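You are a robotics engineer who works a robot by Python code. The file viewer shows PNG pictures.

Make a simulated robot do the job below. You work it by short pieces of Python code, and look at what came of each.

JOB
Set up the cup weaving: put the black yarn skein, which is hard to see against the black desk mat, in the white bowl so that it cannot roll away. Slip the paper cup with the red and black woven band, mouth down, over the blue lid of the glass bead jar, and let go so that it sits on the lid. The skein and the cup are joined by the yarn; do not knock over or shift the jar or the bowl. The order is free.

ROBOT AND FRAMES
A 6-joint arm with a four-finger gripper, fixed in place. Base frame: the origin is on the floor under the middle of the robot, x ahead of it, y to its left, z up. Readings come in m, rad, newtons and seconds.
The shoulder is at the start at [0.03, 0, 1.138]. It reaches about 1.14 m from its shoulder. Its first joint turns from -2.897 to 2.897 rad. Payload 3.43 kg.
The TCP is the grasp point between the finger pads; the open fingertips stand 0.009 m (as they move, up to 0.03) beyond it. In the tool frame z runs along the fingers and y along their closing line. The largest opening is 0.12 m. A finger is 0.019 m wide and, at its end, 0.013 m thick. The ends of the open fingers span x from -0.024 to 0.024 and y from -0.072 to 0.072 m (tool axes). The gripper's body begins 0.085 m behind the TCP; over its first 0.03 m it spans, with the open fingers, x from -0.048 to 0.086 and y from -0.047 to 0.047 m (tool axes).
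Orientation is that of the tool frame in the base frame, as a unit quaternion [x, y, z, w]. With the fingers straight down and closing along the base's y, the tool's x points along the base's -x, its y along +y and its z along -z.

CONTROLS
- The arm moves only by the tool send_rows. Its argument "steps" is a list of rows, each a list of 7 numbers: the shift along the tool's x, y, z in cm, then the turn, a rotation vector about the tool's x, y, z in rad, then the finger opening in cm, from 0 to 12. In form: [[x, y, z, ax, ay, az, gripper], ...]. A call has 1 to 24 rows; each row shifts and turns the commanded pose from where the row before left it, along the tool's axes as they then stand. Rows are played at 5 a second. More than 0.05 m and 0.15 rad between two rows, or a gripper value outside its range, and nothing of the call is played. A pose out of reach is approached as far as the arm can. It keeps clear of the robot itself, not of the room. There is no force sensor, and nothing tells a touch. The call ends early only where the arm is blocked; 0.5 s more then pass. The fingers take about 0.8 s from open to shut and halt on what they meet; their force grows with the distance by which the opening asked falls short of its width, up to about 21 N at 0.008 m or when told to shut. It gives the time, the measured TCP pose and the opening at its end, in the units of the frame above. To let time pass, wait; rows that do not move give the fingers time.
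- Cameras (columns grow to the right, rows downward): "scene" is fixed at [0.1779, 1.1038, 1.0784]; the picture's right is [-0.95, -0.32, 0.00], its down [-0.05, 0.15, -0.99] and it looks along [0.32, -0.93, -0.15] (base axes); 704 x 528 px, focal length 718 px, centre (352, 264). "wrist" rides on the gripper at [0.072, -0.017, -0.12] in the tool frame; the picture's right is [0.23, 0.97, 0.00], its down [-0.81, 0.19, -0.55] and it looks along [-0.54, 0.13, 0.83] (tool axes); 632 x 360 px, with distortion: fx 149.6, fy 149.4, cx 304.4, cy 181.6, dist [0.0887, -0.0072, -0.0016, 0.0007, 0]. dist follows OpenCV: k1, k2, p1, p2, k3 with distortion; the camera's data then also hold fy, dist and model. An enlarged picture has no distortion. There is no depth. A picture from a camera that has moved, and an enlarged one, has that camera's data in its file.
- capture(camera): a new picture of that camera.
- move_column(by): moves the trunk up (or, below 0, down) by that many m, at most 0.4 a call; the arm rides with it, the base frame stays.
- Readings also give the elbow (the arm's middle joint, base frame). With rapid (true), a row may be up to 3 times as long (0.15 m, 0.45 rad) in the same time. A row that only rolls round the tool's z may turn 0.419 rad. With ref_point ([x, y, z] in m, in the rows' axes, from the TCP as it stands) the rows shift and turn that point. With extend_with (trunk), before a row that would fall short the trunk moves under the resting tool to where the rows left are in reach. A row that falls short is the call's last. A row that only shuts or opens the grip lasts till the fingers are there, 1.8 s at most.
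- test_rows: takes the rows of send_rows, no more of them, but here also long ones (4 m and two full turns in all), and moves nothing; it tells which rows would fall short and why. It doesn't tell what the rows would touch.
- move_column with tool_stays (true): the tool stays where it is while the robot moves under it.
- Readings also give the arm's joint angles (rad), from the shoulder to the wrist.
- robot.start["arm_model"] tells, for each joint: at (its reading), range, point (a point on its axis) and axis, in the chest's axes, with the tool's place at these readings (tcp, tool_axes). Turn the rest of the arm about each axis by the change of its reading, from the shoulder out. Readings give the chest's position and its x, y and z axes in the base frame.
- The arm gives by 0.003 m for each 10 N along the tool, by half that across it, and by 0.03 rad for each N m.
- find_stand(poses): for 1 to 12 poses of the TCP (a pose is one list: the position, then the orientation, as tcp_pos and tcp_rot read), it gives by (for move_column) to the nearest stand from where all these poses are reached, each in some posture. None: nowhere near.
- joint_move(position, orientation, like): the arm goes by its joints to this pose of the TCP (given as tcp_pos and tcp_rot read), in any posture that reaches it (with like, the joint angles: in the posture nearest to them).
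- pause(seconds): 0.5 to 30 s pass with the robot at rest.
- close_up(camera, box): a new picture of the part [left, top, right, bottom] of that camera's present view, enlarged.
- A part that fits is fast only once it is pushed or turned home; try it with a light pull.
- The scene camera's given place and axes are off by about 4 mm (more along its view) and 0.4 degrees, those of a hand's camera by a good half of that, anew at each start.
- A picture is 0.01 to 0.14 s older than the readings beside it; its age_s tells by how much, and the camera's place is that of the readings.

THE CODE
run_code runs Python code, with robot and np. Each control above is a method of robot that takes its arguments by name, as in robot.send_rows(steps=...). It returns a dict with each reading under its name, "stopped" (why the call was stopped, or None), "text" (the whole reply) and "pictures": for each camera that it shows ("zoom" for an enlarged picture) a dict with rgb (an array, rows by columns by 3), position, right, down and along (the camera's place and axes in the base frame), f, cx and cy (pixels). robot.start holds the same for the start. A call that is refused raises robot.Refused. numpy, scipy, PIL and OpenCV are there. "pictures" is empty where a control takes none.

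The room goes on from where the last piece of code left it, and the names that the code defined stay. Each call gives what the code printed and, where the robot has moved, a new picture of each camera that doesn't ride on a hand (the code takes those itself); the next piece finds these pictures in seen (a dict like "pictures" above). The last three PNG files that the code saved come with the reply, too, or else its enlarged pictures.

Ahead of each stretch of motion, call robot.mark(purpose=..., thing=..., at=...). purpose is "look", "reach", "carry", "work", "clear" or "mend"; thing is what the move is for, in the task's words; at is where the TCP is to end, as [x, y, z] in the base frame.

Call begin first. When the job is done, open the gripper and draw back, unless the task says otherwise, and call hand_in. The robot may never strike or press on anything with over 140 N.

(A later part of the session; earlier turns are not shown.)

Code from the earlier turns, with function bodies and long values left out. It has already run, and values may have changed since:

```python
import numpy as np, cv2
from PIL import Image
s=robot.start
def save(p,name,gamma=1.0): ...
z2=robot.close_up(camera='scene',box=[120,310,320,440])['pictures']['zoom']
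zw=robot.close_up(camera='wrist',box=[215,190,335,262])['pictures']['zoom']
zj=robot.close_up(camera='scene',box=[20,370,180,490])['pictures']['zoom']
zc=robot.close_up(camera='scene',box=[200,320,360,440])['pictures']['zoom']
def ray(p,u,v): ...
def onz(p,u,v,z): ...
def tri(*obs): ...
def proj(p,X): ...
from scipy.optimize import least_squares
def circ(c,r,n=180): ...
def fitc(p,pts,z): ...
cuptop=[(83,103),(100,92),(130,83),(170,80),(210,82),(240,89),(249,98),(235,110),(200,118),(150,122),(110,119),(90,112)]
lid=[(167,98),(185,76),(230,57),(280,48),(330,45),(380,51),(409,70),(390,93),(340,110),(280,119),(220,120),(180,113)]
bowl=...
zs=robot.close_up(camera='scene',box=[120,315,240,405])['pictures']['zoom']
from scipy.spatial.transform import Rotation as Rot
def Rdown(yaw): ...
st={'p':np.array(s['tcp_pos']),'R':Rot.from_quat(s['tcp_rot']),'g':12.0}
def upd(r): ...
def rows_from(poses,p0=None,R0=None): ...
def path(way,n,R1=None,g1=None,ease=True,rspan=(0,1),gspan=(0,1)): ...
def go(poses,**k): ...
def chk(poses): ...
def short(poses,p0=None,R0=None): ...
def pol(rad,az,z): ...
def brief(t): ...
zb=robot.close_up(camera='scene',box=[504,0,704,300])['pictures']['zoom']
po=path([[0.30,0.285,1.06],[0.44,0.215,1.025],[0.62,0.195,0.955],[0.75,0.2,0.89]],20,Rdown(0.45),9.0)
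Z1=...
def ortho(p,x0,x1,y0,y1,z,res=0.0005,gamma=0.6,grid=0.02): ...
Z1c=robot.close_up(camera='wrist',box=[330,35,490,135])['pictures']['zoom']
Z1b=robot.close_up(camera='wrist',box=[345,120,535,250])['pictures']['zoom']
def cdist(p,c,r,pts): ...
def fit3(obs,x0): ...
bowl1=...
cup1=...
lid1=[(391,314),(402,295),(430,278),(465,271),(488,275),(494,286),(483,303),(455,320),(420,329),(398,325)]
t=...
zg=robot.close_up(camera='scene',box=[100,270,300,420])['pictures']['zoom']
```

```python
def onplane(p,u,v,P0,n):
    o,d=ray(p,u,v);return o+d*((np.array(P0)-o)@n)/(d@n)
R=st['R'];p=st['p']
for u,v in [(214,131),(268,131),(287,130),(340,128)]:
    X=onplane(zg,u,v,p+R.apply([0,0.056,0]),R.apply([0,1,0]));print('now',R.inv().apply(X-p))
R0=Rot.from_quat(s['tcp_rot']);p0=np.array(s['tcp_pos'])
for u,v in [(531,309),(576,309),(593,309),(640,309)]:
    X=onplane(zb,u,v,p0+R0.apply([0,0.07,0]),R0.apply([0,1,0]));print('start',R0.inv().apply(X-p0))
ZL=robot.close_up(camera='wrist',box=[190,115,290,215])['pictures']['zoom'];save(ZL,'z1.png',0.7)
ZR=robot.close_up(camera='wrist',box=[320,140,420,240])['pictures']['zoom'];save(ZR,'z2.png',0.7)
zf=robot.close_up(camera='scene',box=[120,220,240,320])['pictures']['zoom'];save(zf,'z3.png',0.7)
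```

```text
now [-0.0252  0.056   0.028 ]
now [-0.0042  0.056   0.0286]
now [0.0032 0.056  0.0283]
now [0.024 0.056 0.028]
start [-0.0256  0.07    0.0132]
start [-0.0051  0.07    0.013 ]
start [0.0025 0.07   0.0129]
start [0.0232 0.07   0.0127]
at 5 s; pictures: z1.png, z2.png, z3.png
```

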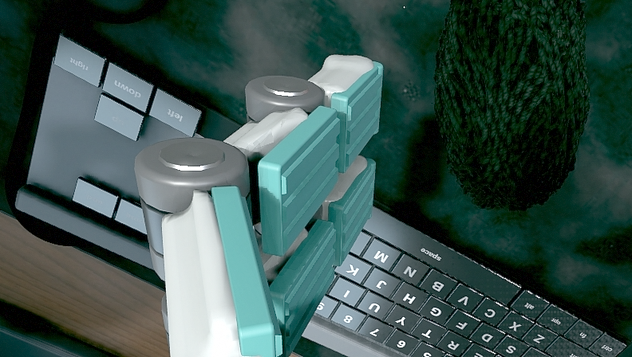

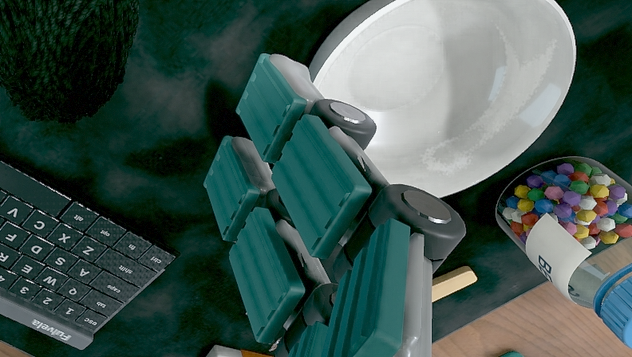

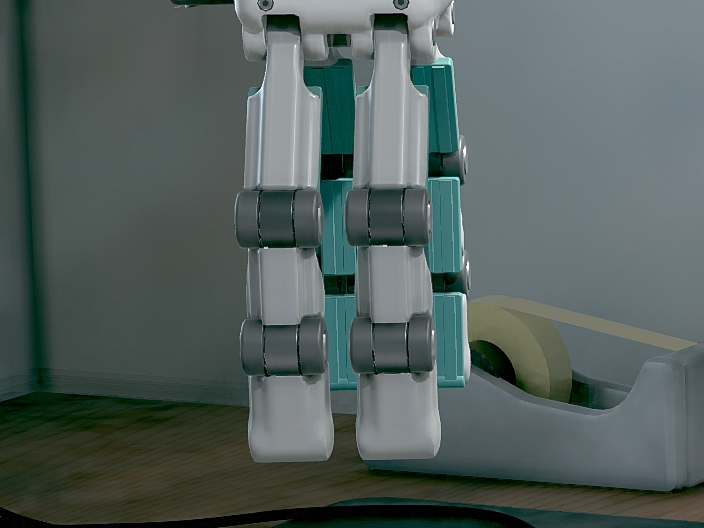

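```python
def adj(p,d):
    # d: shift (cam axes, m) and turn (cam axes, rad)
    M=np.stack([p['right'],p['down'],p['along']],1);q=dict(p)
    q['position']=np.array(p['position'])+M@d[:3]
    M2=M@Rot.from_rotvec(d[3:6]).as_matrix();q['right'],q['down'],q['along']=M2.T;return q
def isw(p): return abs(p['position'][1]-1.1038)>0.01
circles={'bowl':dict(x0=[0.687,0.36,0.785,0.061],obs=[(Z1b,bowl1),(z2,bowl),(zw,[(230,250),(245,234),(280,227),(320,233),(350,249),(362,268)])]),
 'cup':dict(x0=[0.633,0.254,0.823,0.026],obs=[(Z1c,cup1),(zc,cuptop)]),
 'lid':dict(x0=[0.674,0.516,0.837,0.027],obs=[(Z1b,lid1),(zj,lid)])}
matedge=[(zw,[(300,88),(560,132)]),(zc,[(385,526),(700,238)]),(Z1b,[(556,0),(596,92)])]
Rs1=st['R'];ps1=st['p'].copy()
tips=[(zb,531,309,p0+R0.apply([-0.0245,0.068,0.009])),(zb,640,309,p0+R0.apply([0.0245,0.068,0.009])),
      (zg,214,131,ps1+Rs1.apply([-0.0245,0.054,0.022])),(zg,340,129,ps1+Rs1.apply([0.0245,0.054,0.022]))]
extra=[]
def BA(verbose=True):
    names=list(circles)
    x0=np.r_[np.zeros(12),[0.509,0.0,0.743],np.concatenate([circles[n]['x0'] for n in names])]
    def res(x):
        A=lambda p:adj(p,x[6:12] if isw(p) else x[:6])
        r=[x[:3]/np.array([0.003,0.003,0.006]),x[3:6]/0.005,x[6:9]/0.002,x[9:12]/0.003]
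        for i,n in enumerate(names):
            c=x[15+4*i:19+4*i]
            for p,pts in circles[n]['obs']:
                r.append(cdist(A(p),c[:3],c[3],pts)/(0.0012 if (not isw(p) or p is zw) else 0.0007))
        for p,pts in matedge:
            for u,v in pts:
                X=onz(A(p),u,v,x[14]);r.append([(X[0]-x[12]-x[13]*(X[1]-0.3))/0.002])
        for k,(p,u,v,X) in enumerate(tips):
            e=(proj(A(p),X)[0]-[u,v])*np.linalg.norm(X-p['position'])/p['f'];r.append(e/np.array([0.0012,0.0012 if k<2 else 0.002]))
        return np.concatenate(r)
    r=least_squares(res,x0,x_scale=0.001,jac='3-point')
    x=r.x;sd=np.sqrt(np.diag(np.linalg.inv(r.jac.T@r.jac)))
    print('cost',r.cost,len(r.fun));print('scene',x[:6],'wrist',x[6:12]);print('mat',x[12:15],sd[12:15])
    for i,n in enumerate(names):print(n,x[15+4*i:19+4*i],sd[15+4*i:19+4*i])
    return x
xb=BA()
A=lambda p:adj(p,xb[6:12] if isw(p) else xb[:6])
for u,v in [(330,167),(108,290),(558,265)]:
    o,d=ray(A(zs),u,v);t=((np.array([0.767,0.199])-o[:2])@d[:2])/(d[:2]@d[:2]);print(o+t*d)
```

```text
cost 27.839976431558153 104
scene [-0.0002 -0.0024 -0.0011  0.0035  0.0012  0.0022] wrist [-0.      0.      0.0018  0.0018 -0.0031 -0.0024]
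mat [ 0.5167 -0.0051  0.7417] [0.0017 0.0066 0.0018]
bowl [0.6876 0.3561 0.788  0.0602] [0.0011 0.0016 0.0012 0.0003]
cup [0.636  0.248  0.8255 0.0261] [0.0011 0.0017 0.0011 0.0002]
lid [0.6764 0.5096 0.8389 0.0272] [0.001  0.0017 0.0012 0.0002]
[0.7663 0.1986 0.801 ]
[0.8115 0.2313 0.7735]
[0.7174 0.1704 0.7718]
at 5 s; pictures: none, as the robot has not moved
```

```python
sk=[(305,66),(335,70),(360,90),(368,130),(369,180),(362,220),(350,255),(325,272),(295,274),(265,262),(248,225),(241,175),(247,125),(262,92),(283,73)]
P=np.array([onz(A(Z1),u,v,0.772) for u,v in sk])[:,:2]
def rs(q):
    c,sn=np.cos(q[2]),np.sin(q[2]);d=P-q[:2];a=d@[c,sn];b=d@[-sn,c]
    return (np.abs(a/q[3])**q[5]+np.abs(b/q[4])**q[5])**(1/q[5])-1
f=least_squares(rs,[0.766,0.198,0.43,0.056,0.036,2.5]);print(f.x,f.fun)
skc=f.x[:2];sky=f.x[2]
tg=[skc[0]-0.001,skc[1],0.791]
po=path([[tg[0],tg[1],0.835],tg],7,Rdown(sky),9.0,rspan=(0,0.6))
chk(po)
if abs(sky-0.44)<0.15 and np.linalg.norm(skc-[0.766,0.198])<0.005:
    robot.mark(purpose='reach',thing='black yarn skein',at=[float(x) for x in tg])
    go(po)
    W2=robot.capture(camera='wrist')['pictures']['wrist'];save(W2,'w.png',0.6)
    Z2=robot.close_up(camera='wrist',box=[190,90,420,250])['pictures']['zoom'];save(Z2,'z1.png',0.5)
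    zg2=robot.close_up(camera='scene',box=[110,300,270,420])['pictures']['zoom'];save(zg2,'z2.png',0.5)
```

```text
[0.7666 0.1973 0.5949 0.0582 0.0345 2.5121] [ 0.0053  0.0159  0.03   -0.0285 -0.0064 -0.0084  0.0302 -0.0119 -0.0113
  0.0094 -0.0117  0.0274 -0.0039 -0.0233 -0.0178]
max step 1.7782961102540347 max turn 0.04073558243384068
every row is in reach
at 5 s; pictures: scene
```

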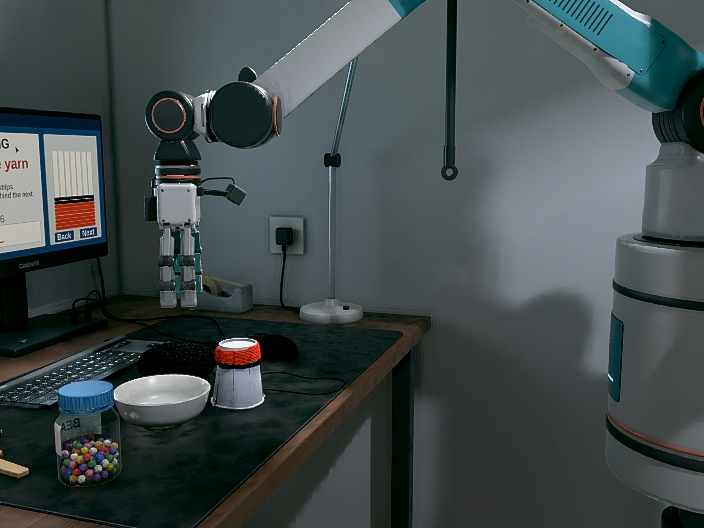

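```python
robot.mark(purpose='reach',thing='black yarn skein',at=[float(x) for x in tg])
go(po)
W2=robot.capture(camera='wrist')['pictures']['wrist'];save(W2,'w.png',0.6)
Z2=robot.close_up(camera='wrist',box=[190,90,420,250])['pictures']['zoom'];save(Z2,'z1.png',0.5)
zg2=robot.close_up(camera='scene',box=[110,300,270,420])['pictures']['zoom'];save(zg2,'z2.png',0.5)
```

```text
t 6.8 pos [0.7637, 0.197, 0.7904] rot [-0.289, 0.957, 0.0, -0.002] open 0.0901 stopped None elbow [0.4002, 0.0996, 1.3065] q [-0.262, 1.157, 0.0, 2.342, 0.0, 1.571, -0.325]
at 7 s; pictures: scene, w.png, z1.png, z2.png
```

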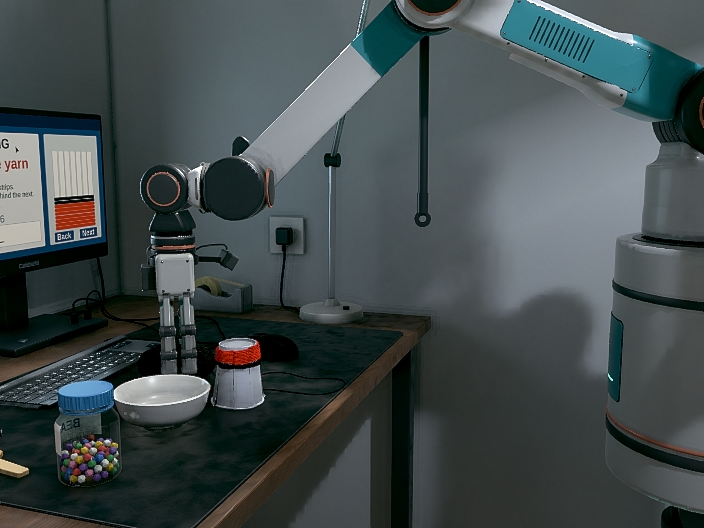

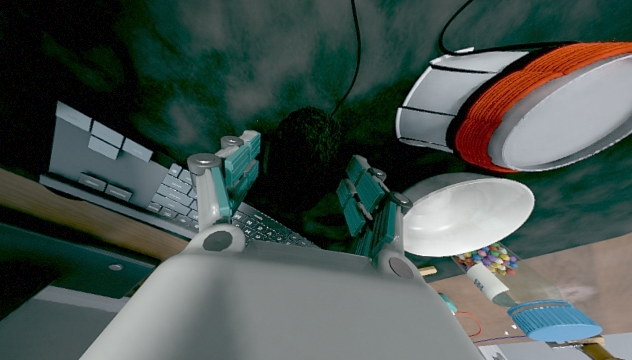

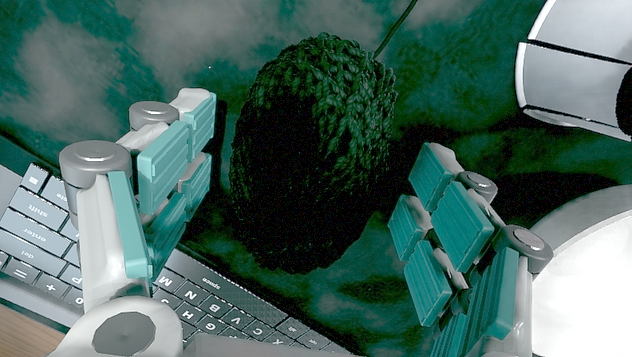

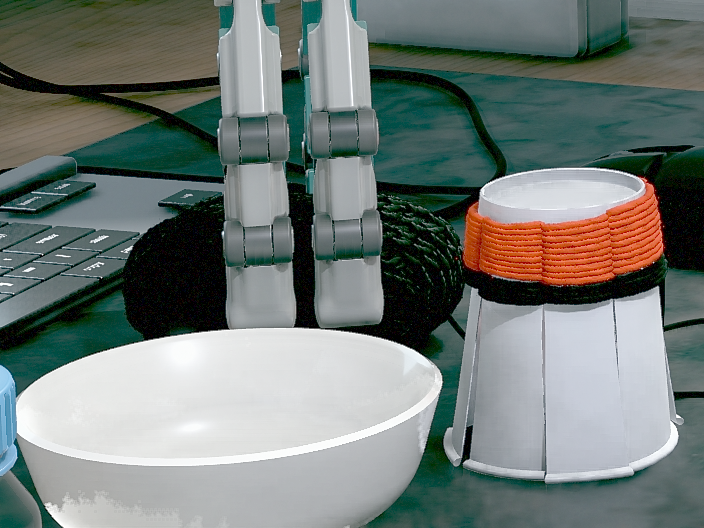

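```python
sk2=[(325,33),(365,45),(393,70),(396,120),(385,180),(365,235),(335,265),(295,274),(260,260),(236,215),(230,160),(245,100),(275,58)]
sks=[(130,355),(108,320),(106,275),(125,228),(175,198),(250,168),(330,168),(420,167),(500,183),(548,215),(561,265),(548,325),(520,358)]
def skfit(obs,x0):
    rays=[ray(A(p),u,v) for p,pts in obs for u,v in pts]
    def rs(q):
        Rk=Rot.from_euler('z',q[3]);out=[]
        for o,d in rays:
            t0=(q[:3]-o)@d;X=o+np.outer(t0+np.linspace(-0.06,0.06,241),d)
            L=Rk.inv().apply(X-q[:3]);rr=np.hypot(L[:,1]/q[5],L[:,2]/q[6])
            out.append(((np.abs(L[:,0]/q[4])**q[7]+rr**q[7])**(1/q[7])).min()-1)
        return np.array(out)
    f=least_squares(rs,x0,diff_step=1e-4);return f.x,np.abs(f.fun).max()
print(skfit([(Z1,sk),(Z2,sk2),(zs,sks)],[0.766,0.198,0.772,0.59,0.057,0.035,0.028,2.5]))
print(skfit([(Z1,sk),(Z2,sk2)],[0.766,0.198,0.772,0.59,0.057,0.035,0.028,2.5]))
```

```text
(array([0.7661, 0.1968, 0.7695, 0.6009, 0.0573, 0.0349, 0.0304, 2.3936]), np.float64(0.05442800583178564))
(array([0.7661, 0.1969, 0.7683, 0.6064, 0.0575, 0.0352, 0.0306, 2.3887]), np.float64(0.0418529326947763))
at 7 s; pictures: none, as the robot has not moved
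```

```python
tg=np.array([0.7657,0.197,0.7878])
robot.mark(purpose='reach',thing='black yarn skein',at=tg.tolist())
go([(tg,Rdown(0.6),8.0),(tg,Rdown(0.6),6.2)])
Z3=robot.close_up(camera='wrist',box=[190,90,420,250])['pictures']['zoom'];save(Z3,'z1.png',0.5)
zg3=robot.close_up(camera='scene',box=[110,300,270,420])['pictures']['zoom'];save(zg3,'z2.png',0.5)
```

```text
t 7.7 pos [0.7661, 0.1974, 0.7891] rot [-0.298, 0.955, 0.001, 0.002] open 0.0648 stopped None elbow [0.3966, 0.0979, 1.3008] q [-0.262, 1.164, 0.0, 2.34, 0.002, 1.566, -0.342]
at 8 s; pictures: scene, z1.png, z2.png
```

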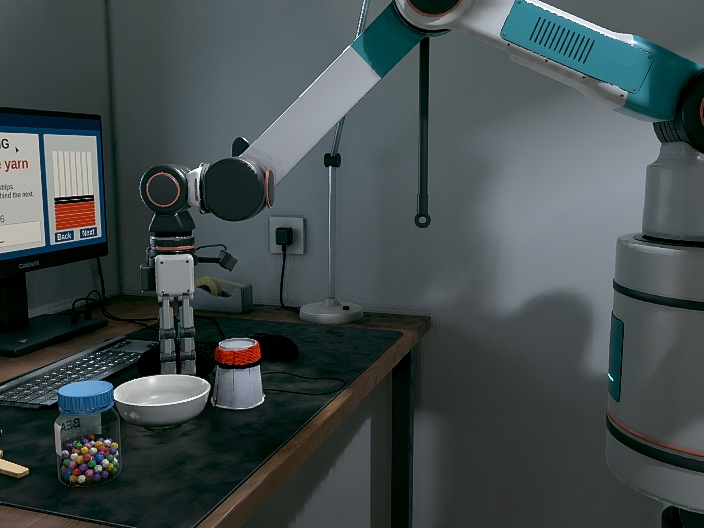

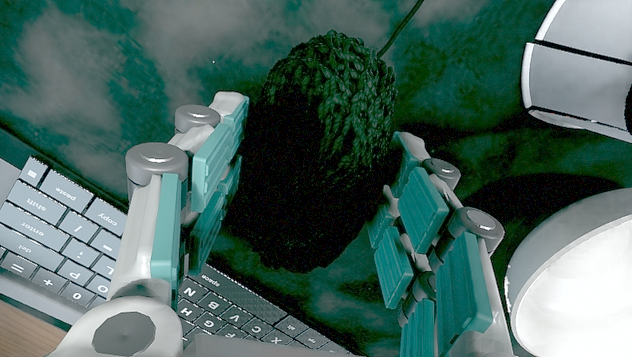

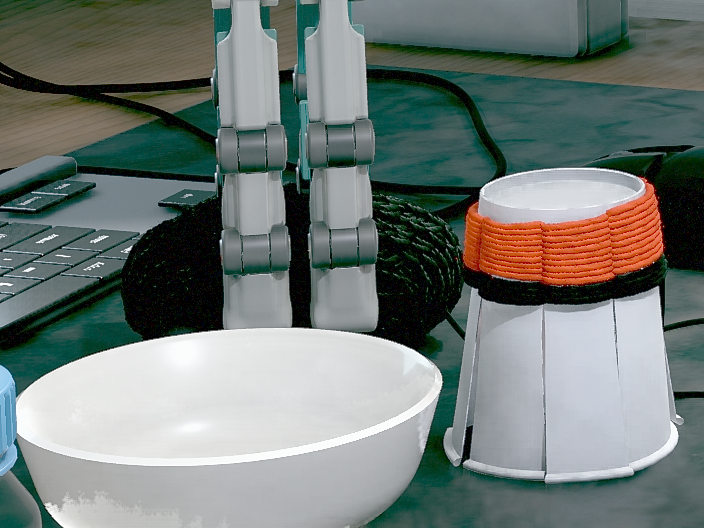

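```python
robot.mark(purpose='carry',thing='black yarn skein',at=[0.6876,0.356,0.812])
po=path([[0.766,0.203,0.835],[0.757,0.27,0.865],[0.72,0.335,0.862],[0.688,0.356,0.848]],16,Rdown(0.6))
chk(po);go(po)
W4=robot.capture(camera='wrist')['pictures']['wrist'];save(W4,'w.png',0.6)
Z4=robot.close_up(camera='wrist',box=[200,90,410,230])['pictures']['zoom'];save(Z4,'z1.png',0.6)
zg4=robot.close_up(camera='scene',box=[80,290,280,440])['pictures']['zoom'];save(zg4,'z2.png',0.5)
```

```text
max step 2.179640268669314 max turn 0.0005137793351212664
every row is in reach
t 11.2 pos [0.6882, 0.3568, 0.8463] rot [-0.297, 0.955, -0.001, -0.002] open 0.0628 stopped None elbow [0.3456, 0.1702, 1.3481] q [-0.496, 1.038, 0.0, 2.3, -0.002, 1.573, -0.106]
at 11 s; pictures: scene, w.png, z1.png, z2.png
```

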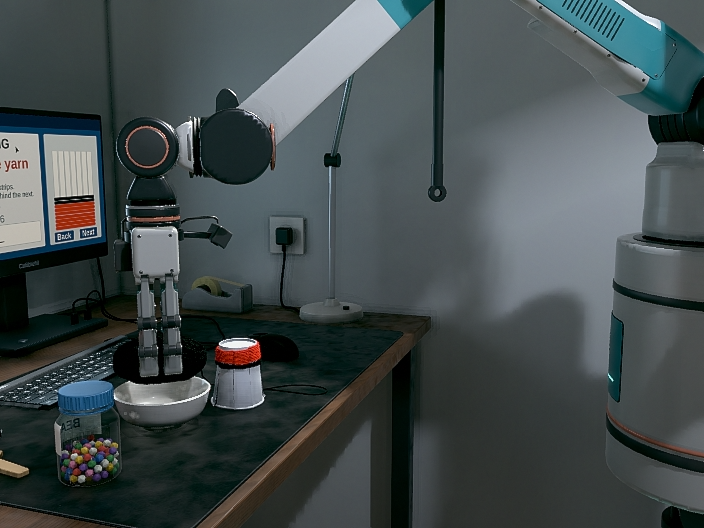

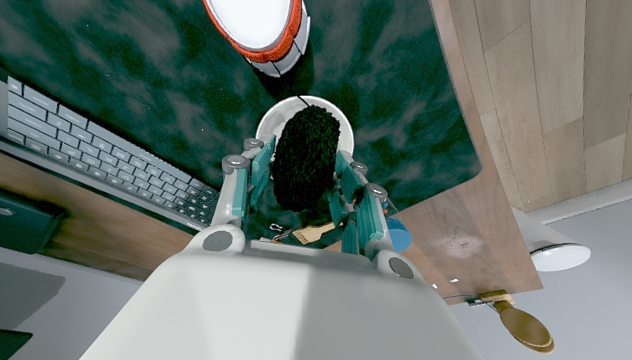

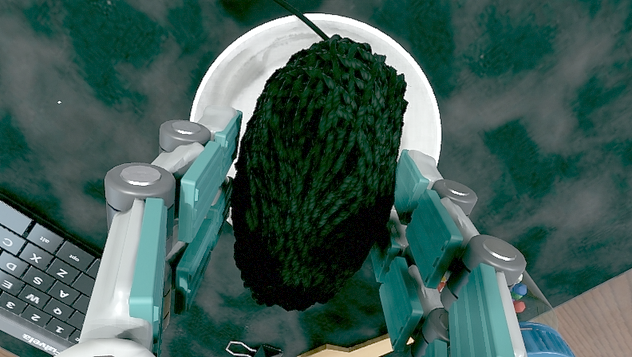

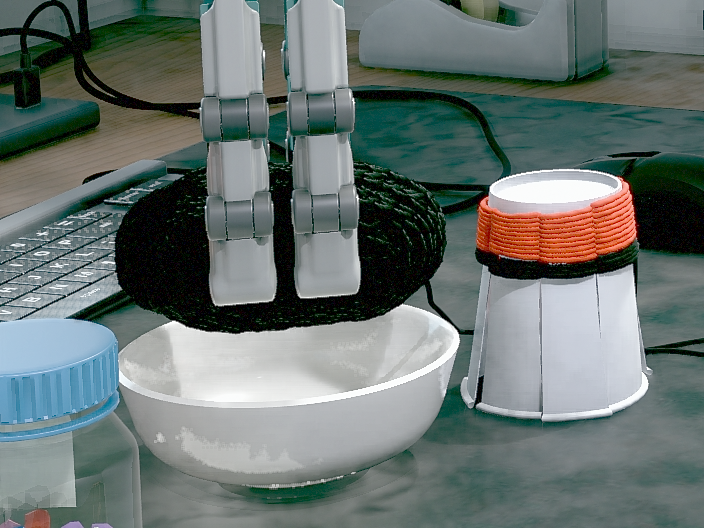

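```python
def edgefit(p,c,r,sign=1,rng=6,n=120,thr=25,angs=None):
    # sub-pixel edge points near the projected circle; sign=+1: bright inside
    g=cv2.GaussianBlur(p['rgb'].astype(np.float32).mean(2),(0,0),0.7)
    uv=proj(p,circ(c,r,n));uv2=proj(p,circ(c,r*1.02,n));out=[]
    for i in range(n):
        t=uv[(i+1)%n]-uv[i-1];nn=np.array([t[1],-t[0]]);nn/=np.linalg.norm(nn)
        if nn@(uv2[i]-uv[i])<0: nn=-nn
        ss=np.arange(-rng,rng+.01,0.25);Q=(uv[i]+ss[:,None]*nn).astype(np.float32)
        if Q.min()<1 or Q[:,0].max()>g.shape[1]-2 or Q[:,1].max()>g.shape[0]-2: continue
        v=cv2.remap(g,Q[:,0][None],Q[:,1][None],cv2.INTER_LINEAR)[0];d=-sign*(v[4:]-v[:-4])
        k=d.argmax()
        if d[k]>thr: out.append(tuple(Q[k+2]))
    return out
def overlay(p,curves=(),pts=(),gamma=0.7,sc=1.5):
    im=((p['rgb']/255.)**gamma*255).astype(np.uint8);im=cv2.resize(im,None,fx=sc,fy=sc,interpolation=cv2.INTER_CUBIC)
    for C in curves:
        for u,v in proj(A(p),C):
            if abs(u)<5000 and abs(v)<5000: cv2.circle(im,(int(round((u+.5)*sc-.5)),int(round((v+.5)*sc-.5))),1,(255,0,255),-1)
    for u,v in pts: cv2.circle(im,(int(round((u+.5)*sc-.5)),int(round((v+.5)*sc-.5))),1,(255,255,0),-1)
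    return Image.fromarray(im)
bowl4=[(191,115),(200,85),(225,50),(262,24),(310,13),(350,17),(390,37),(420,68),(437,105),(441,140),(438,165)]
circles['bowl']['obs'].append((Z4,bowl4))
circles['bowl']['obs'].append((Z3,[(507,283),(515,250),(540,220),(580,197),(625,184)][:0]+[]))
circles['bowl']['obs'].pop()
print(fitc(A(Z4),bowl4,0.788))
xb=BA()
sk4=[(340,35),(375,48),(403,75),(407,110),(400,160),(385,225),(362,268),(330,298),(295,310),(260,302),(238,270),(233,220),(238,150),(252,105),(280,68),(310,45)]
sks4=[(116,255),(122,215),(150,192),(195,168),(280,163),(360,162),(410,180),(440,207),(446,240),(432,280),(395,308),(320,324),(230,333),(170,320),(128,296)]
print(skfit([(Z4,sk4),(zg4,sks4)],[0.688,0.356,0.826,0.6,0.057,0.035,0.03,2.4]))
bc=xb[15:19]
overlay(Z4,[circ(bc[:3],bc[3])],bowl4+sk4).save('z1.png')
overlay(zg4,[circ(bc[:3],bc[3])],sks4).save('z2.png')
```

```text
(array([0.6867, 0.3548, 0.0591]), np.float64(1.4028980163868923))
cost 29.987341848812534 115
scene [ 0.0004 -0.0023 -0.0006  0.0036  0.0005  0.0021] wrist [ 0.0001  0.0003  0.002   0.0021 -0.0048 -0.0037]
mat [ 0.5175 -0.0059  0.7412] [0.0015 0.0066 0.0018]
bowl [0.6878 0.3554 0.788  0.0599] [0.0009 0.0013 0.0011 0.0002]
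cup [0.6364 0.2478 0.8256 0.0261] [0.0009 0.0014 0.0011 0.0002]
lid [0.6768 0.5087 0.8386 0.0271] [0.0009 0.0015 0.0012 0.0002]
(array([0.6886, 0.3548, 0.8266, 0.5867, 0.057 , 0.0305, 0.0302, 2.3466]), np.float64(0.05669007762956335))
at 11 s; pictures: z1.png, z2.png
```

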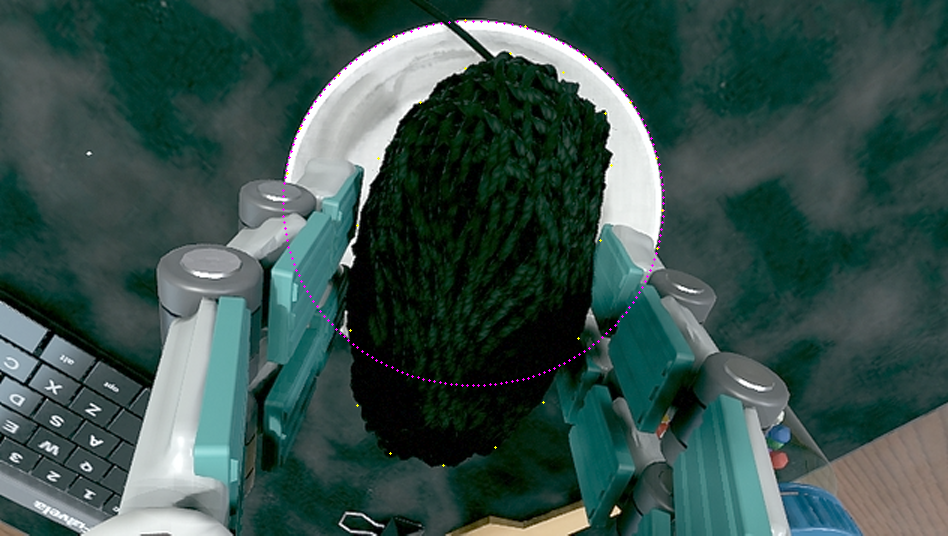

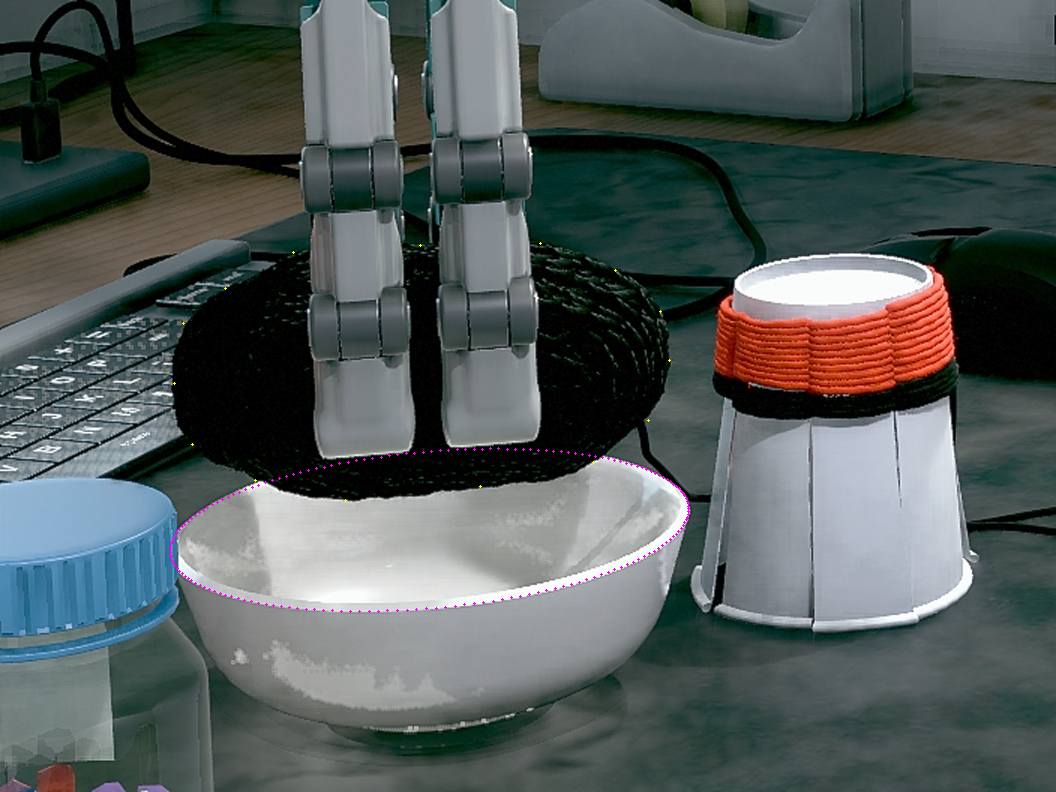

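```python
tg=st['p']+np.array([-0.0008,0.0003,-0.038])
robot.mark(purpose='carry',thing='black yarn skein',at=tg.tolist())
go(path([tg],7))
Z5=robot.close_up(camera='wrist',box=[200,90,410,230])['pictures']['zoom']
zg5=robot.close_up(camera='scene',box=[95,335,235,440])['pictures']['zoom']
overlay(Z5,[circ(bc[:3],bc[3],90)],gamma=0.6).save('z1.png')
overlay(zg5,[circ(bc[:3],bc[3],90)],gamma=0.6).save('z2.png')
```

```text
t 13.0 pos [0.6877, 0.3546, 0.8102] rot [-0.296, 0.955, -0.002, -0.003] open 0.0655 stopped None elbow [0.3543, 0.1746, 1.324] q [-0.496, 1.101, 0.0, 2.347, -0.002, 1.573, -0.106]
at 13 s; pictures: scene, z1.png, z2.png
```

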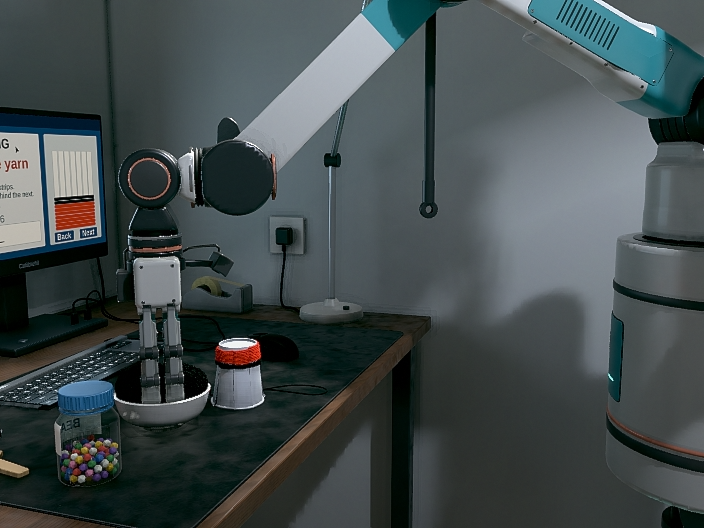

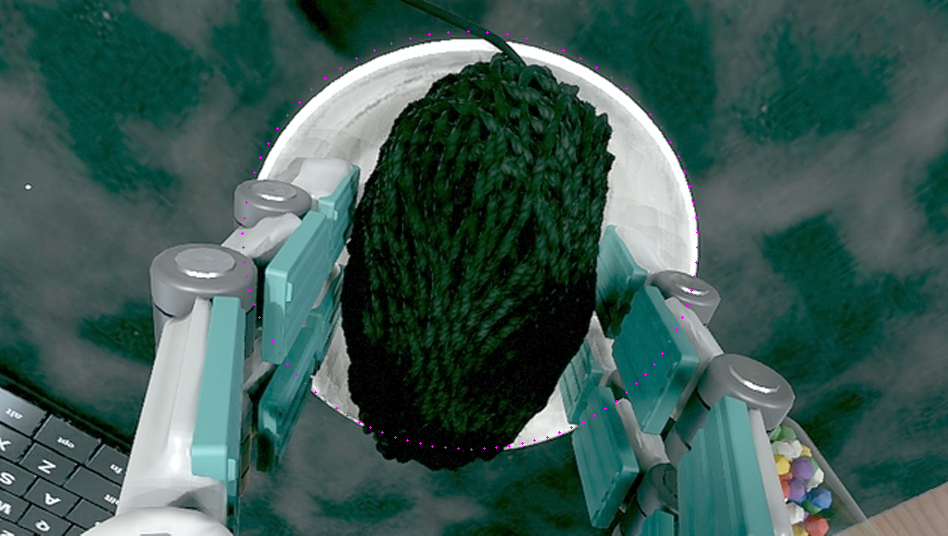

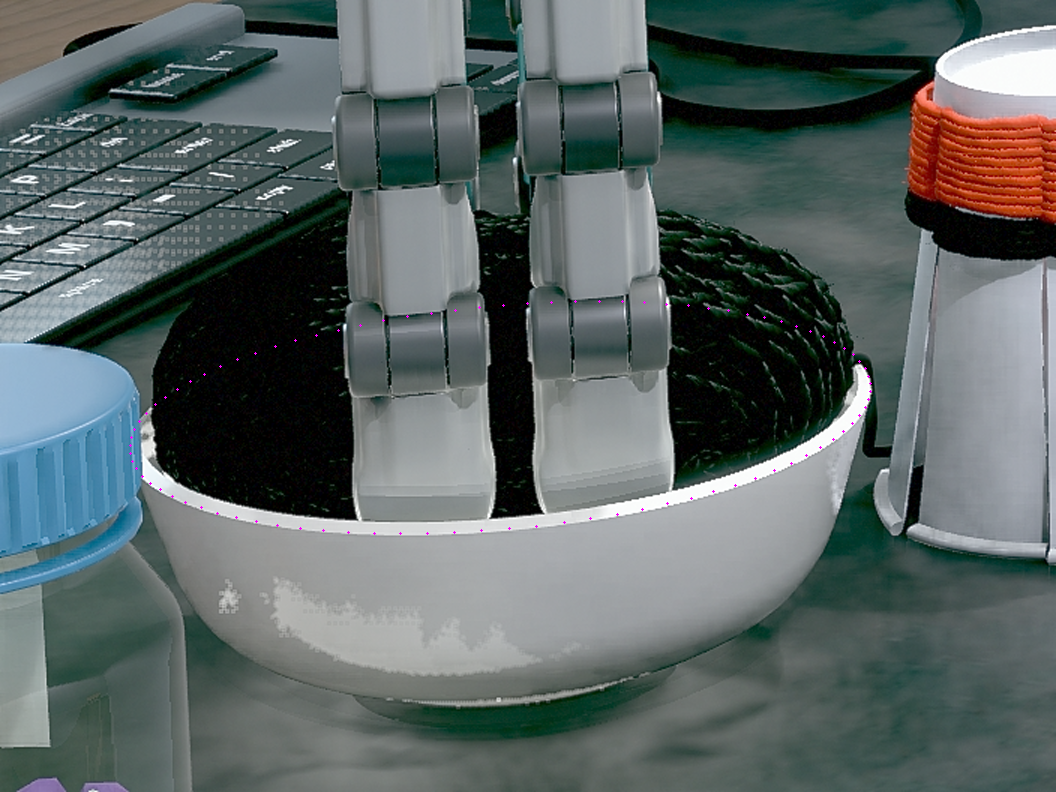

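```python
robot.mark(purpose='clear',thing='black yarn skein',at=[0.6877,0.3546,0.87])
go([(st['p'],st['R'],7.3),(st['p'],st['R'],7.3)])
Z6=robot.close_up(camera='wrist',box=[200,90,410,230])['pictures']['zoom']
zg6=robot.close_up(camera='scene',box=[95,335,235,440])['pictures']['zoom']
overlay(Z6,[circ(bc[:3],bc[3],90)],gamma=0.6).save('z1.png')
overlay(zg6,[circ(bc[:3],bc[3],90)],gamma=0.6).save('z2.png')
```

```text
t 13.9 pos [0.6875, 0.3563, 0.8094] rot [-0.297, 0.955, -0.002, 0.001] open 0.0724 stopped None elbow [0.3551, 0.1769, 1.3271] q [-0.497, 1.101, 0.0, 2.354, -0.003, 1.566, -0.105]
at 14 s; pictures: scene, z1.png, z2.png
```

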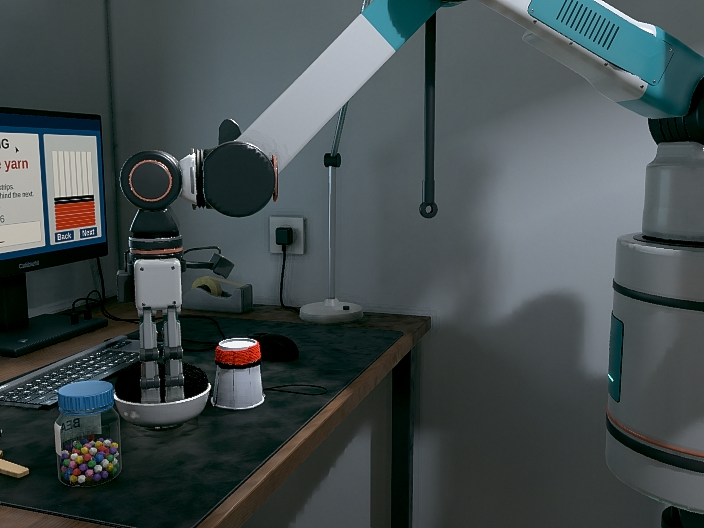

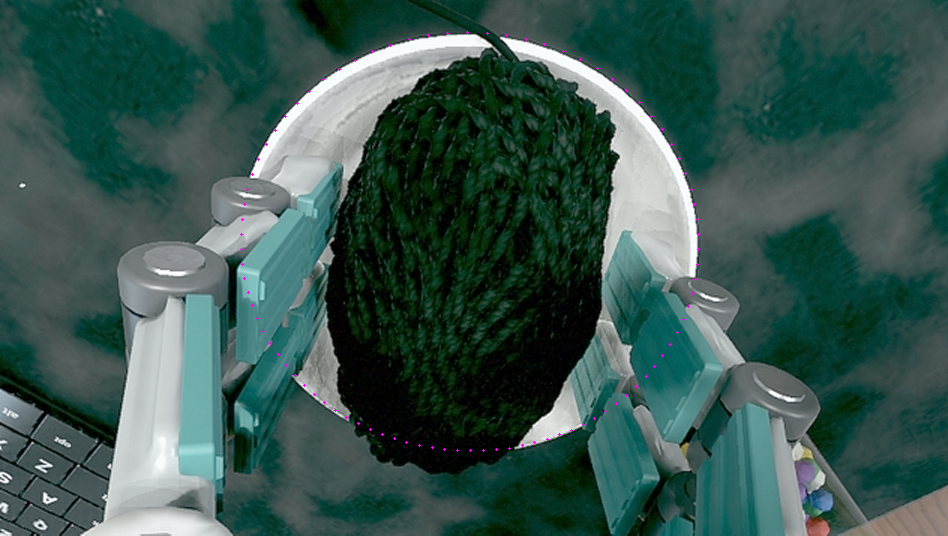

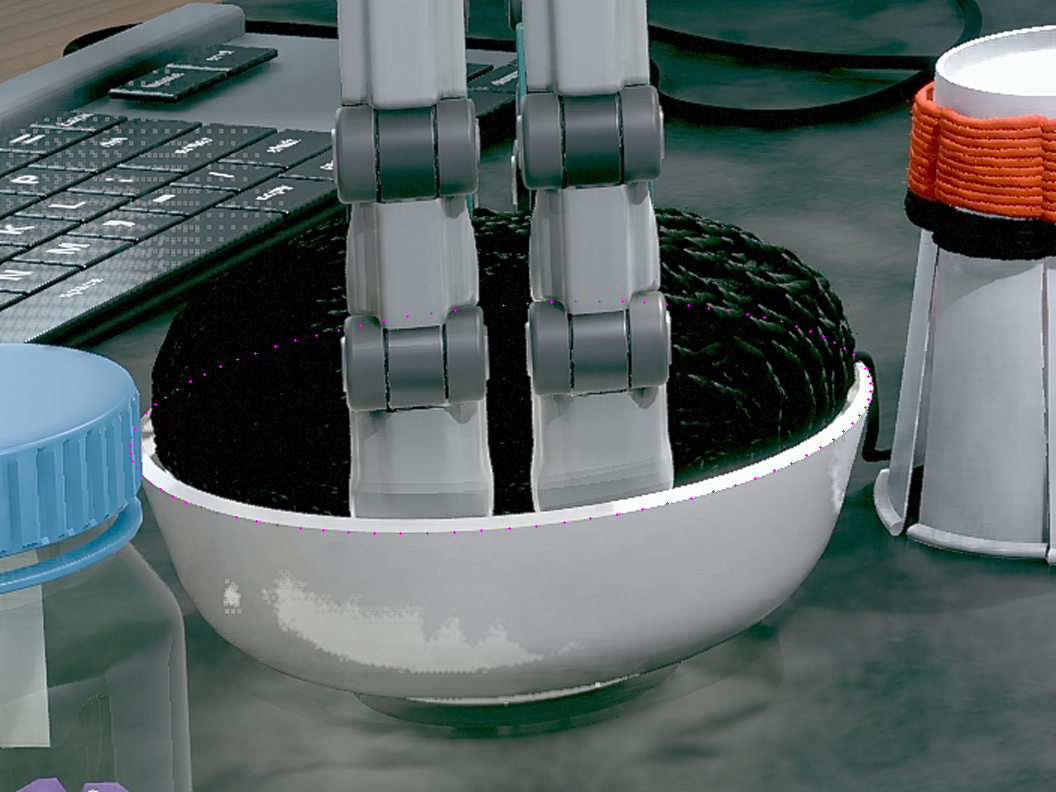

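```python
p=st['p'].copy()
robot.mark(purpose='clear',thing='black yarn skein',at=[float(p[0]),float(p[1]),0.85])
po=[(p+[0,0,0.005],Rdown(0.6),7.8),(p+[0,0,0.014],Rdown(0.6),8.2),(p+[0,0,0.028],Rdown(0.6),8.2),(p+[0,0,0.043],Rdown(0.6),8.2)]
go(po)
robot.mark(purpose='reach',thing='paper cup with the red and black woven band',at=[0.636,0.248,0.828])
go(path([[0.678,0.335,0.875],[0.65,0.275,0.882],[0.636,0.248,0.872]],9,Rdown(0.6),8.2))
W7=robot.capture(camera='wrist')['pictures']['wrist'];save(W7,'w.png',0.6)
Z7=robot.close_up(camera='wrist',box=[220,110,390,220])['pictures']['zoom'];save(Z7,'z1.png',0.8)
zg7=robot.close_up(camera='scene',box=[100,300,300,440])['pictures']['zoom'];save(zg7,'z2.png',0.55)
```

```text
t 15.2 pos [0.6874, 0.3566, 0.8512] rot [-0.292, 0.956, 0.003, -0.004] open 0.0814 stopped None elbow [0.3411, 0.1667, 1.3514] q [-0.494, 1.03, 0.0, 2.293, 0.007, 1.574, -0.099]
t 17.4 pos [0.6375, 0.2477, 0.8719] rot [-0.297, 0.955, -0.001, 0.001] open 0.0814 stopped None elbow [0.3165, 0.1169, 1.416] q [-0.387, 0.836, 0.0, 2.463, -0.002, 1.566, -0.215]
at 17 s; pictures: scene, w.png, z1.png, z2.png
```

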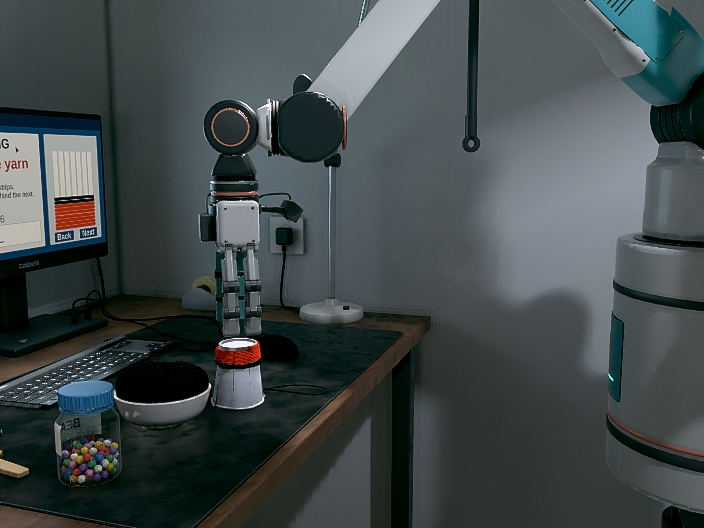

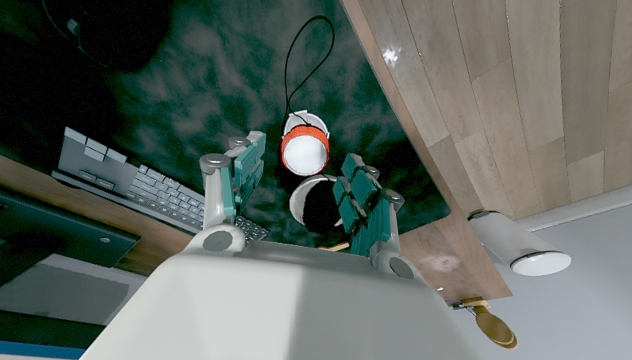

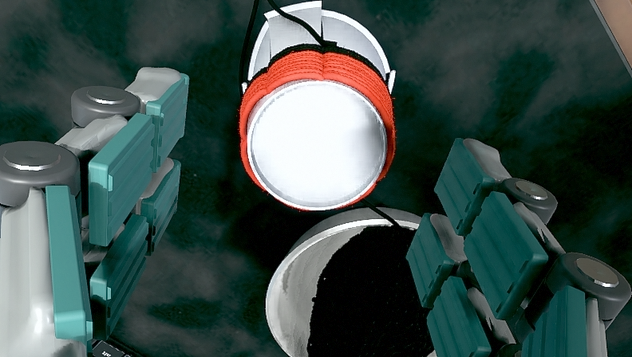

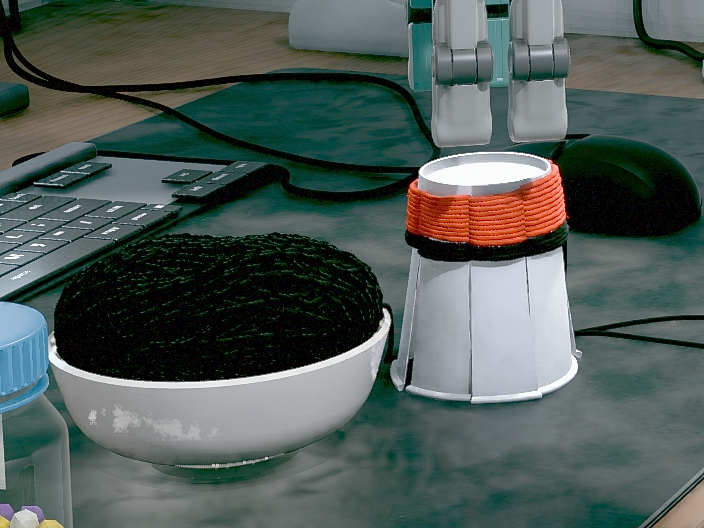

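```python
cup7=[(247,143),(253,115),(275,92),(315,80),(352,89),(377,112),(387,145),(380,175),(355,200),(318,210),(283,200),(257,175)]
circles['cup']['obs'].append((Z7,cup7))
print(fitc(A(Z7),cup7,0.8256))
xb=BA()
cc=xb[19:23];lc=xb[23:27]
Z7b=robot.close_up(camera='wrist',box=[255,100,360,185])['pictures']['zoom']
overlay(Z7b,[circ(cc[:3],cc[3],90)],gamma=1.0).save('z1.png')
def prof(p,c,pts):
    for u,v in pts:
        o,d=ray(A(p),u,v);t=((c[:2]-o[:2])@d[:2])/(d[:2]@d[:2]);X=o+t*d
        print((u,v),'r %.4f z %.4f'%(np.linalg.norm(X[:2]-c[:2]),X[2]))
zc2=robot.close_up(camera='scene',box=[180,328,300,418])['pictures']['zoom']
zj2=robot.close_up(camera='scene',box=[10,372,170,492])['pictures']['zoom']
overlay(zc2,[circ(cc[:3],cc[3],90)],gamma=0.7).save('z2.png')
overlay(zj2,[circ(lc[:3],lc[3],90)],gamma=0.6).save('z3.png')
```

```text
(array([0.6364, 0.2483, 0.0255]), np.float64(1.7337456369216937))
cost 34.98148453176952 127
scene [ 0.0004 -0.0025 -0.0004  0.0034  0.0007  0.0021] wrist [ 0.0009  0.      0.0018  0.002  -0.0051 -0.0028]
mat [ 0.5171 -0.0058  0.7413] [0.0015 0.0065 0.0018]
bowl [0.6872 0.3558 0.7882 0.0599] [0.0009 0.0013 0.0011 0.0002]
cup [0.6357 0.2484 0.8257 0.0259] [0.0008 0.0013 0.0011 0.0001]
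lid [0.6763 0.509  0.8388 0.0271] [0.0008 0.0014 0.0012 0.0002]
at 17 s; pictures: z1.png, z2.png, z3.png
```

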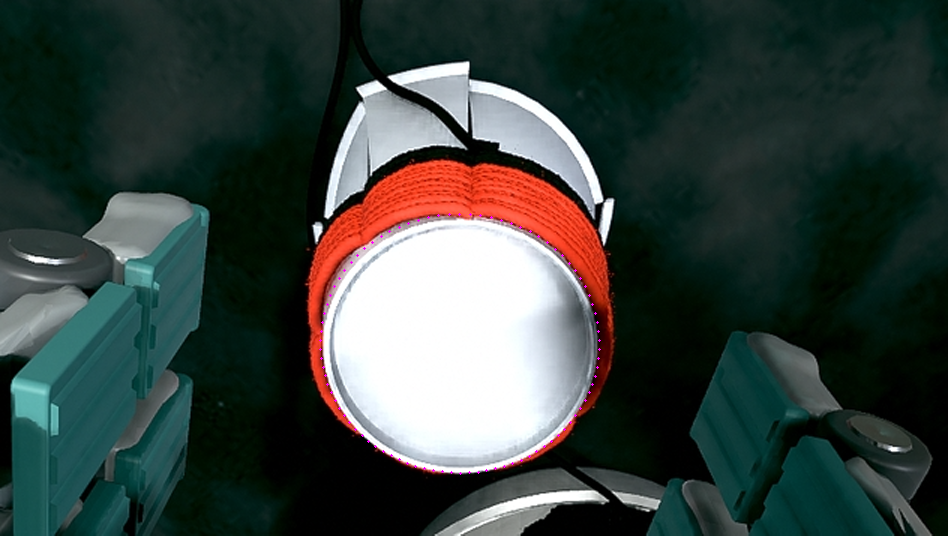

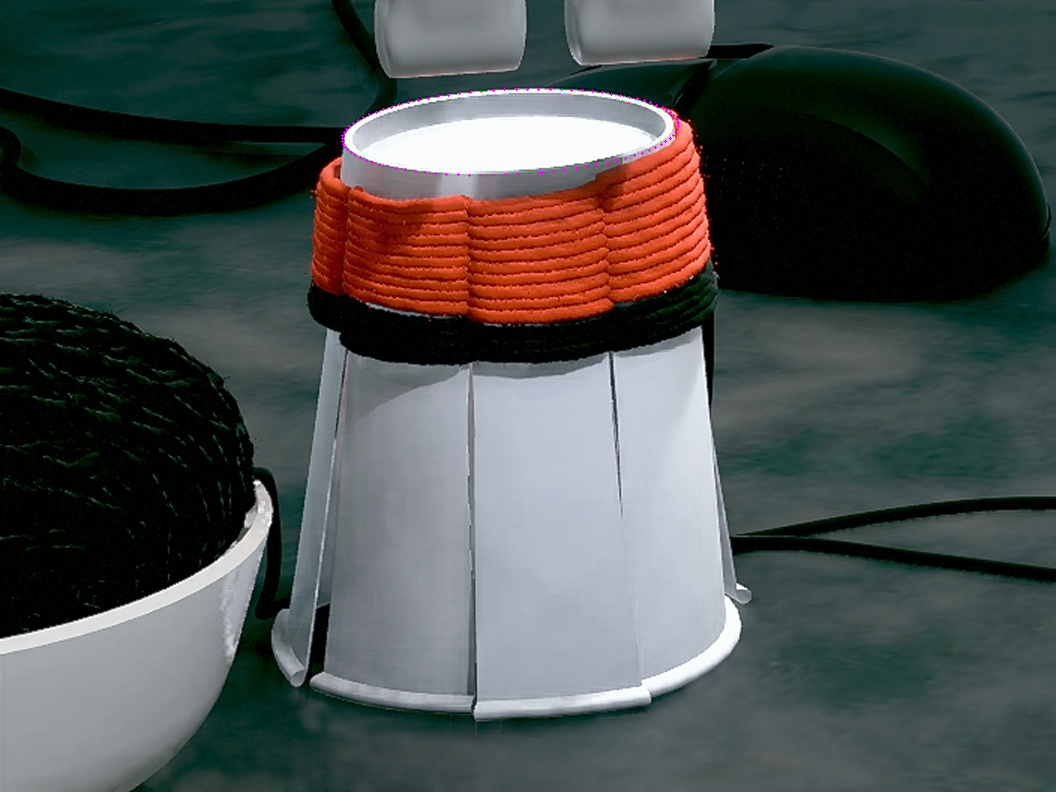

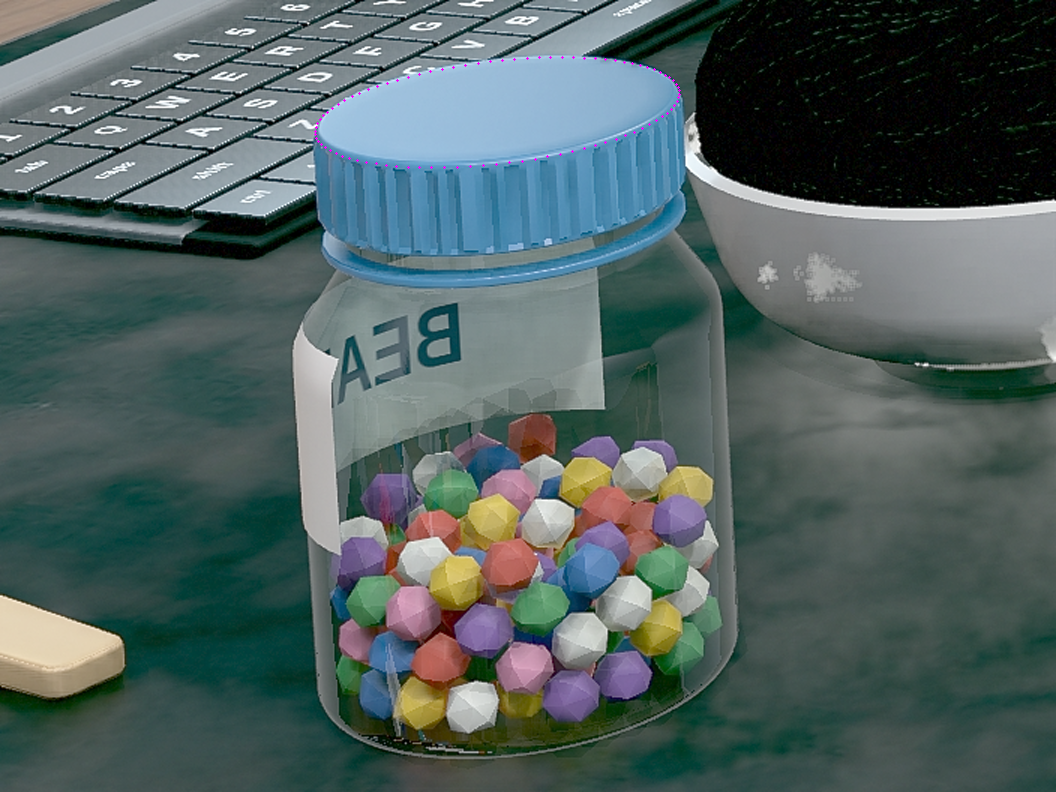

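```python
d=lambda L:[(u/1.5,v/1.5) for u,v in L]
print('cup');prof(zc2,cc,d([(343,140),(678,125),(316,190),(698,140),(311,280),(712,255),(308,300),(718,290),(327,335),(703,335),(322,450),(712,440),(315,620),(725,600),(741,625),(272,635)]))
print('jar');prof(zj2,lc,d([(315,140),(682,95),(318,215),(685,170),(322,248),(686,205),(334,275),(675,235),(305,315),(715,278),(294,345),(723,310),(310,560),(732,520),(318,690),(739,620)]))
```

```text
cup
(228.66666666666666, 93.33333333333333) r 0.0256 z 0.8255
(452.0, 83.33333333333333) r 0.0260 z 0.8256
(210.66666666666666, 126.66666666666667) r 0.0300 z 0.8178
(465.3333333333333, 93.33333333333333) r 0.0290 z 0.8231
(207.33333333333334, 186.66666666666666) r 0.0312 z 0.8034
(474.6666666666667, 170.0) r 0.0308 z 0.8044
(205.33333333333334, 200.0) r 0.0317 z 0.8003
(478.6666666666667, 193.33333333333334) r 0.0316 z 0.7987
(218.0, 223.33333333333334) r 0.0290 z 0.7945
(468.6666666666667, 223.33333333333334) r 0.0291 z 0.7915
(214.66666666666666, 300.0) r 0.0303 z 0.7760
(474.6666666666667, 293.3333333333333) r 0.0302 z 0.7743
(210.0, 413.3333333333333) r 0.0322 z 0.7485
(483.3333333333333, 400.0) r 0.0317 z 0.7480
(494.0, 416.6666666666667) r 0.0341 z 0.7438
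(181.33333333333334, 423.3333333333333) r 0.0389 z 0.7466
jar
(210.0, 93.33333333333333) r 0.0271 z 0.8376
(454.6666666666667, 63.333333333333336) r 0.0276 z 0.8383
(212.0, 143.33333333333334) r 0.0274 z 0.8254
(456.6666666666667, 113.33333333333333) r 0.0275 z 0.8257
(214.66666666666666, 165.33333333333334) r 0.0271 z 0.8199
(457.3333333333333, 136.66666666666666) r 0.0273 z 0.8199
(222.66666666666666, 183.33333333333334) r 0.0257 z 0.8152
(450.0, 156.66666666666666) r 0.0254 z 0.8150
(203.33333333333334, 210.0) r 0.0302 z 0.8094
(476.6666666666667, 185.33333333333334) r 0.0312 z 0.8071
(196.0, 230.0) r 0.0321 z 0.8048
(482.0, 206.66666666666666) r 0.0321 z 0.8016
(206.66666666666666, 373.3333333333333) r 0.0319 z 0.7691
(488.0, 346.6666666666667) r 0.0318 z 0.7658
(212.0, 460.0) r 0.0320 z 0.7473
(492.6666666666667, 413.3333333333333) r 0.0320 z 0.7485
at 17 s; pictures: none, as the robot has not moved
```

```python
def rimr(p,pts,z=0.7435):
    for u,v in pts:
        X=onz(A(p),u,v,z)-cc[:3];print('  az %.0f r %.4f'%(np.degrees(np.arctan2(X[1],X[0])),np.hypot(X[0],X[1])))
print('Z7b');rimr(Z7b,d([(314,225),(327,200),(338,150),(358,108),(357,90),(410,69),(468,62),(472,80),(540,103),(585,155),(603,205),(613,200)]))
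print('zc2');rimr(zc2,d([(272,640),(298,684),(311,685),(390,706),(470,712),(477,719),(570,716),(650,703),(655,694),(715,668),(741,627),(751,596)]),0.7425)
print('Z1c');rimr(Z1c,[(245,68),(205,80),(172,100),(173,108),(152,150),(142,195),(134,203),(140,240),(155,270),(160,278)])
Image.fromarray(ortho(A(W7),0.48,0.76,0.08,0.44,0.743,0.0005,0.5)).save('o.png')
```

```text
Z7b
  az -40 r 0.0380
  az -51 r 0.0346
  az -72 r 0.0352
  az -90 r 0.0370
  az -94 r 0.0401
  az -113 r 0.0380
  az -134 r 0.0375
  az -136 r 0.0337
  az -166 r 0.0342
  az 166 r 0.0348
  az 144 r 0.0364
  az 146 r 0.0390
zc2
  az 17 r 0.0401
  az 49 r 0.0372
  az 51 r 0.0356
  az 79 r 0.0328
  az 103 r 0.0315
  az 106 r 0.0344
  az 129 r 0.0353
  az 150 r 0.0362
  az 154 r 0.0335
  az 178 r 0.0338
  az -149 r 0.0342
  az -128 r 0.0399
Z1c
  az -138 r 0.0376
  az -116 r 0.0376
  az -97 r 0.0390
  az -95 r 0.0366
  az -72 r 0.0339
  az -45 r 0.0330
  az -41 r 0.0362
  az -17 r 0.0368
  az 5 r 0.0390
  az 11 r 0.0404
at 17 s; pictures: o.png
```

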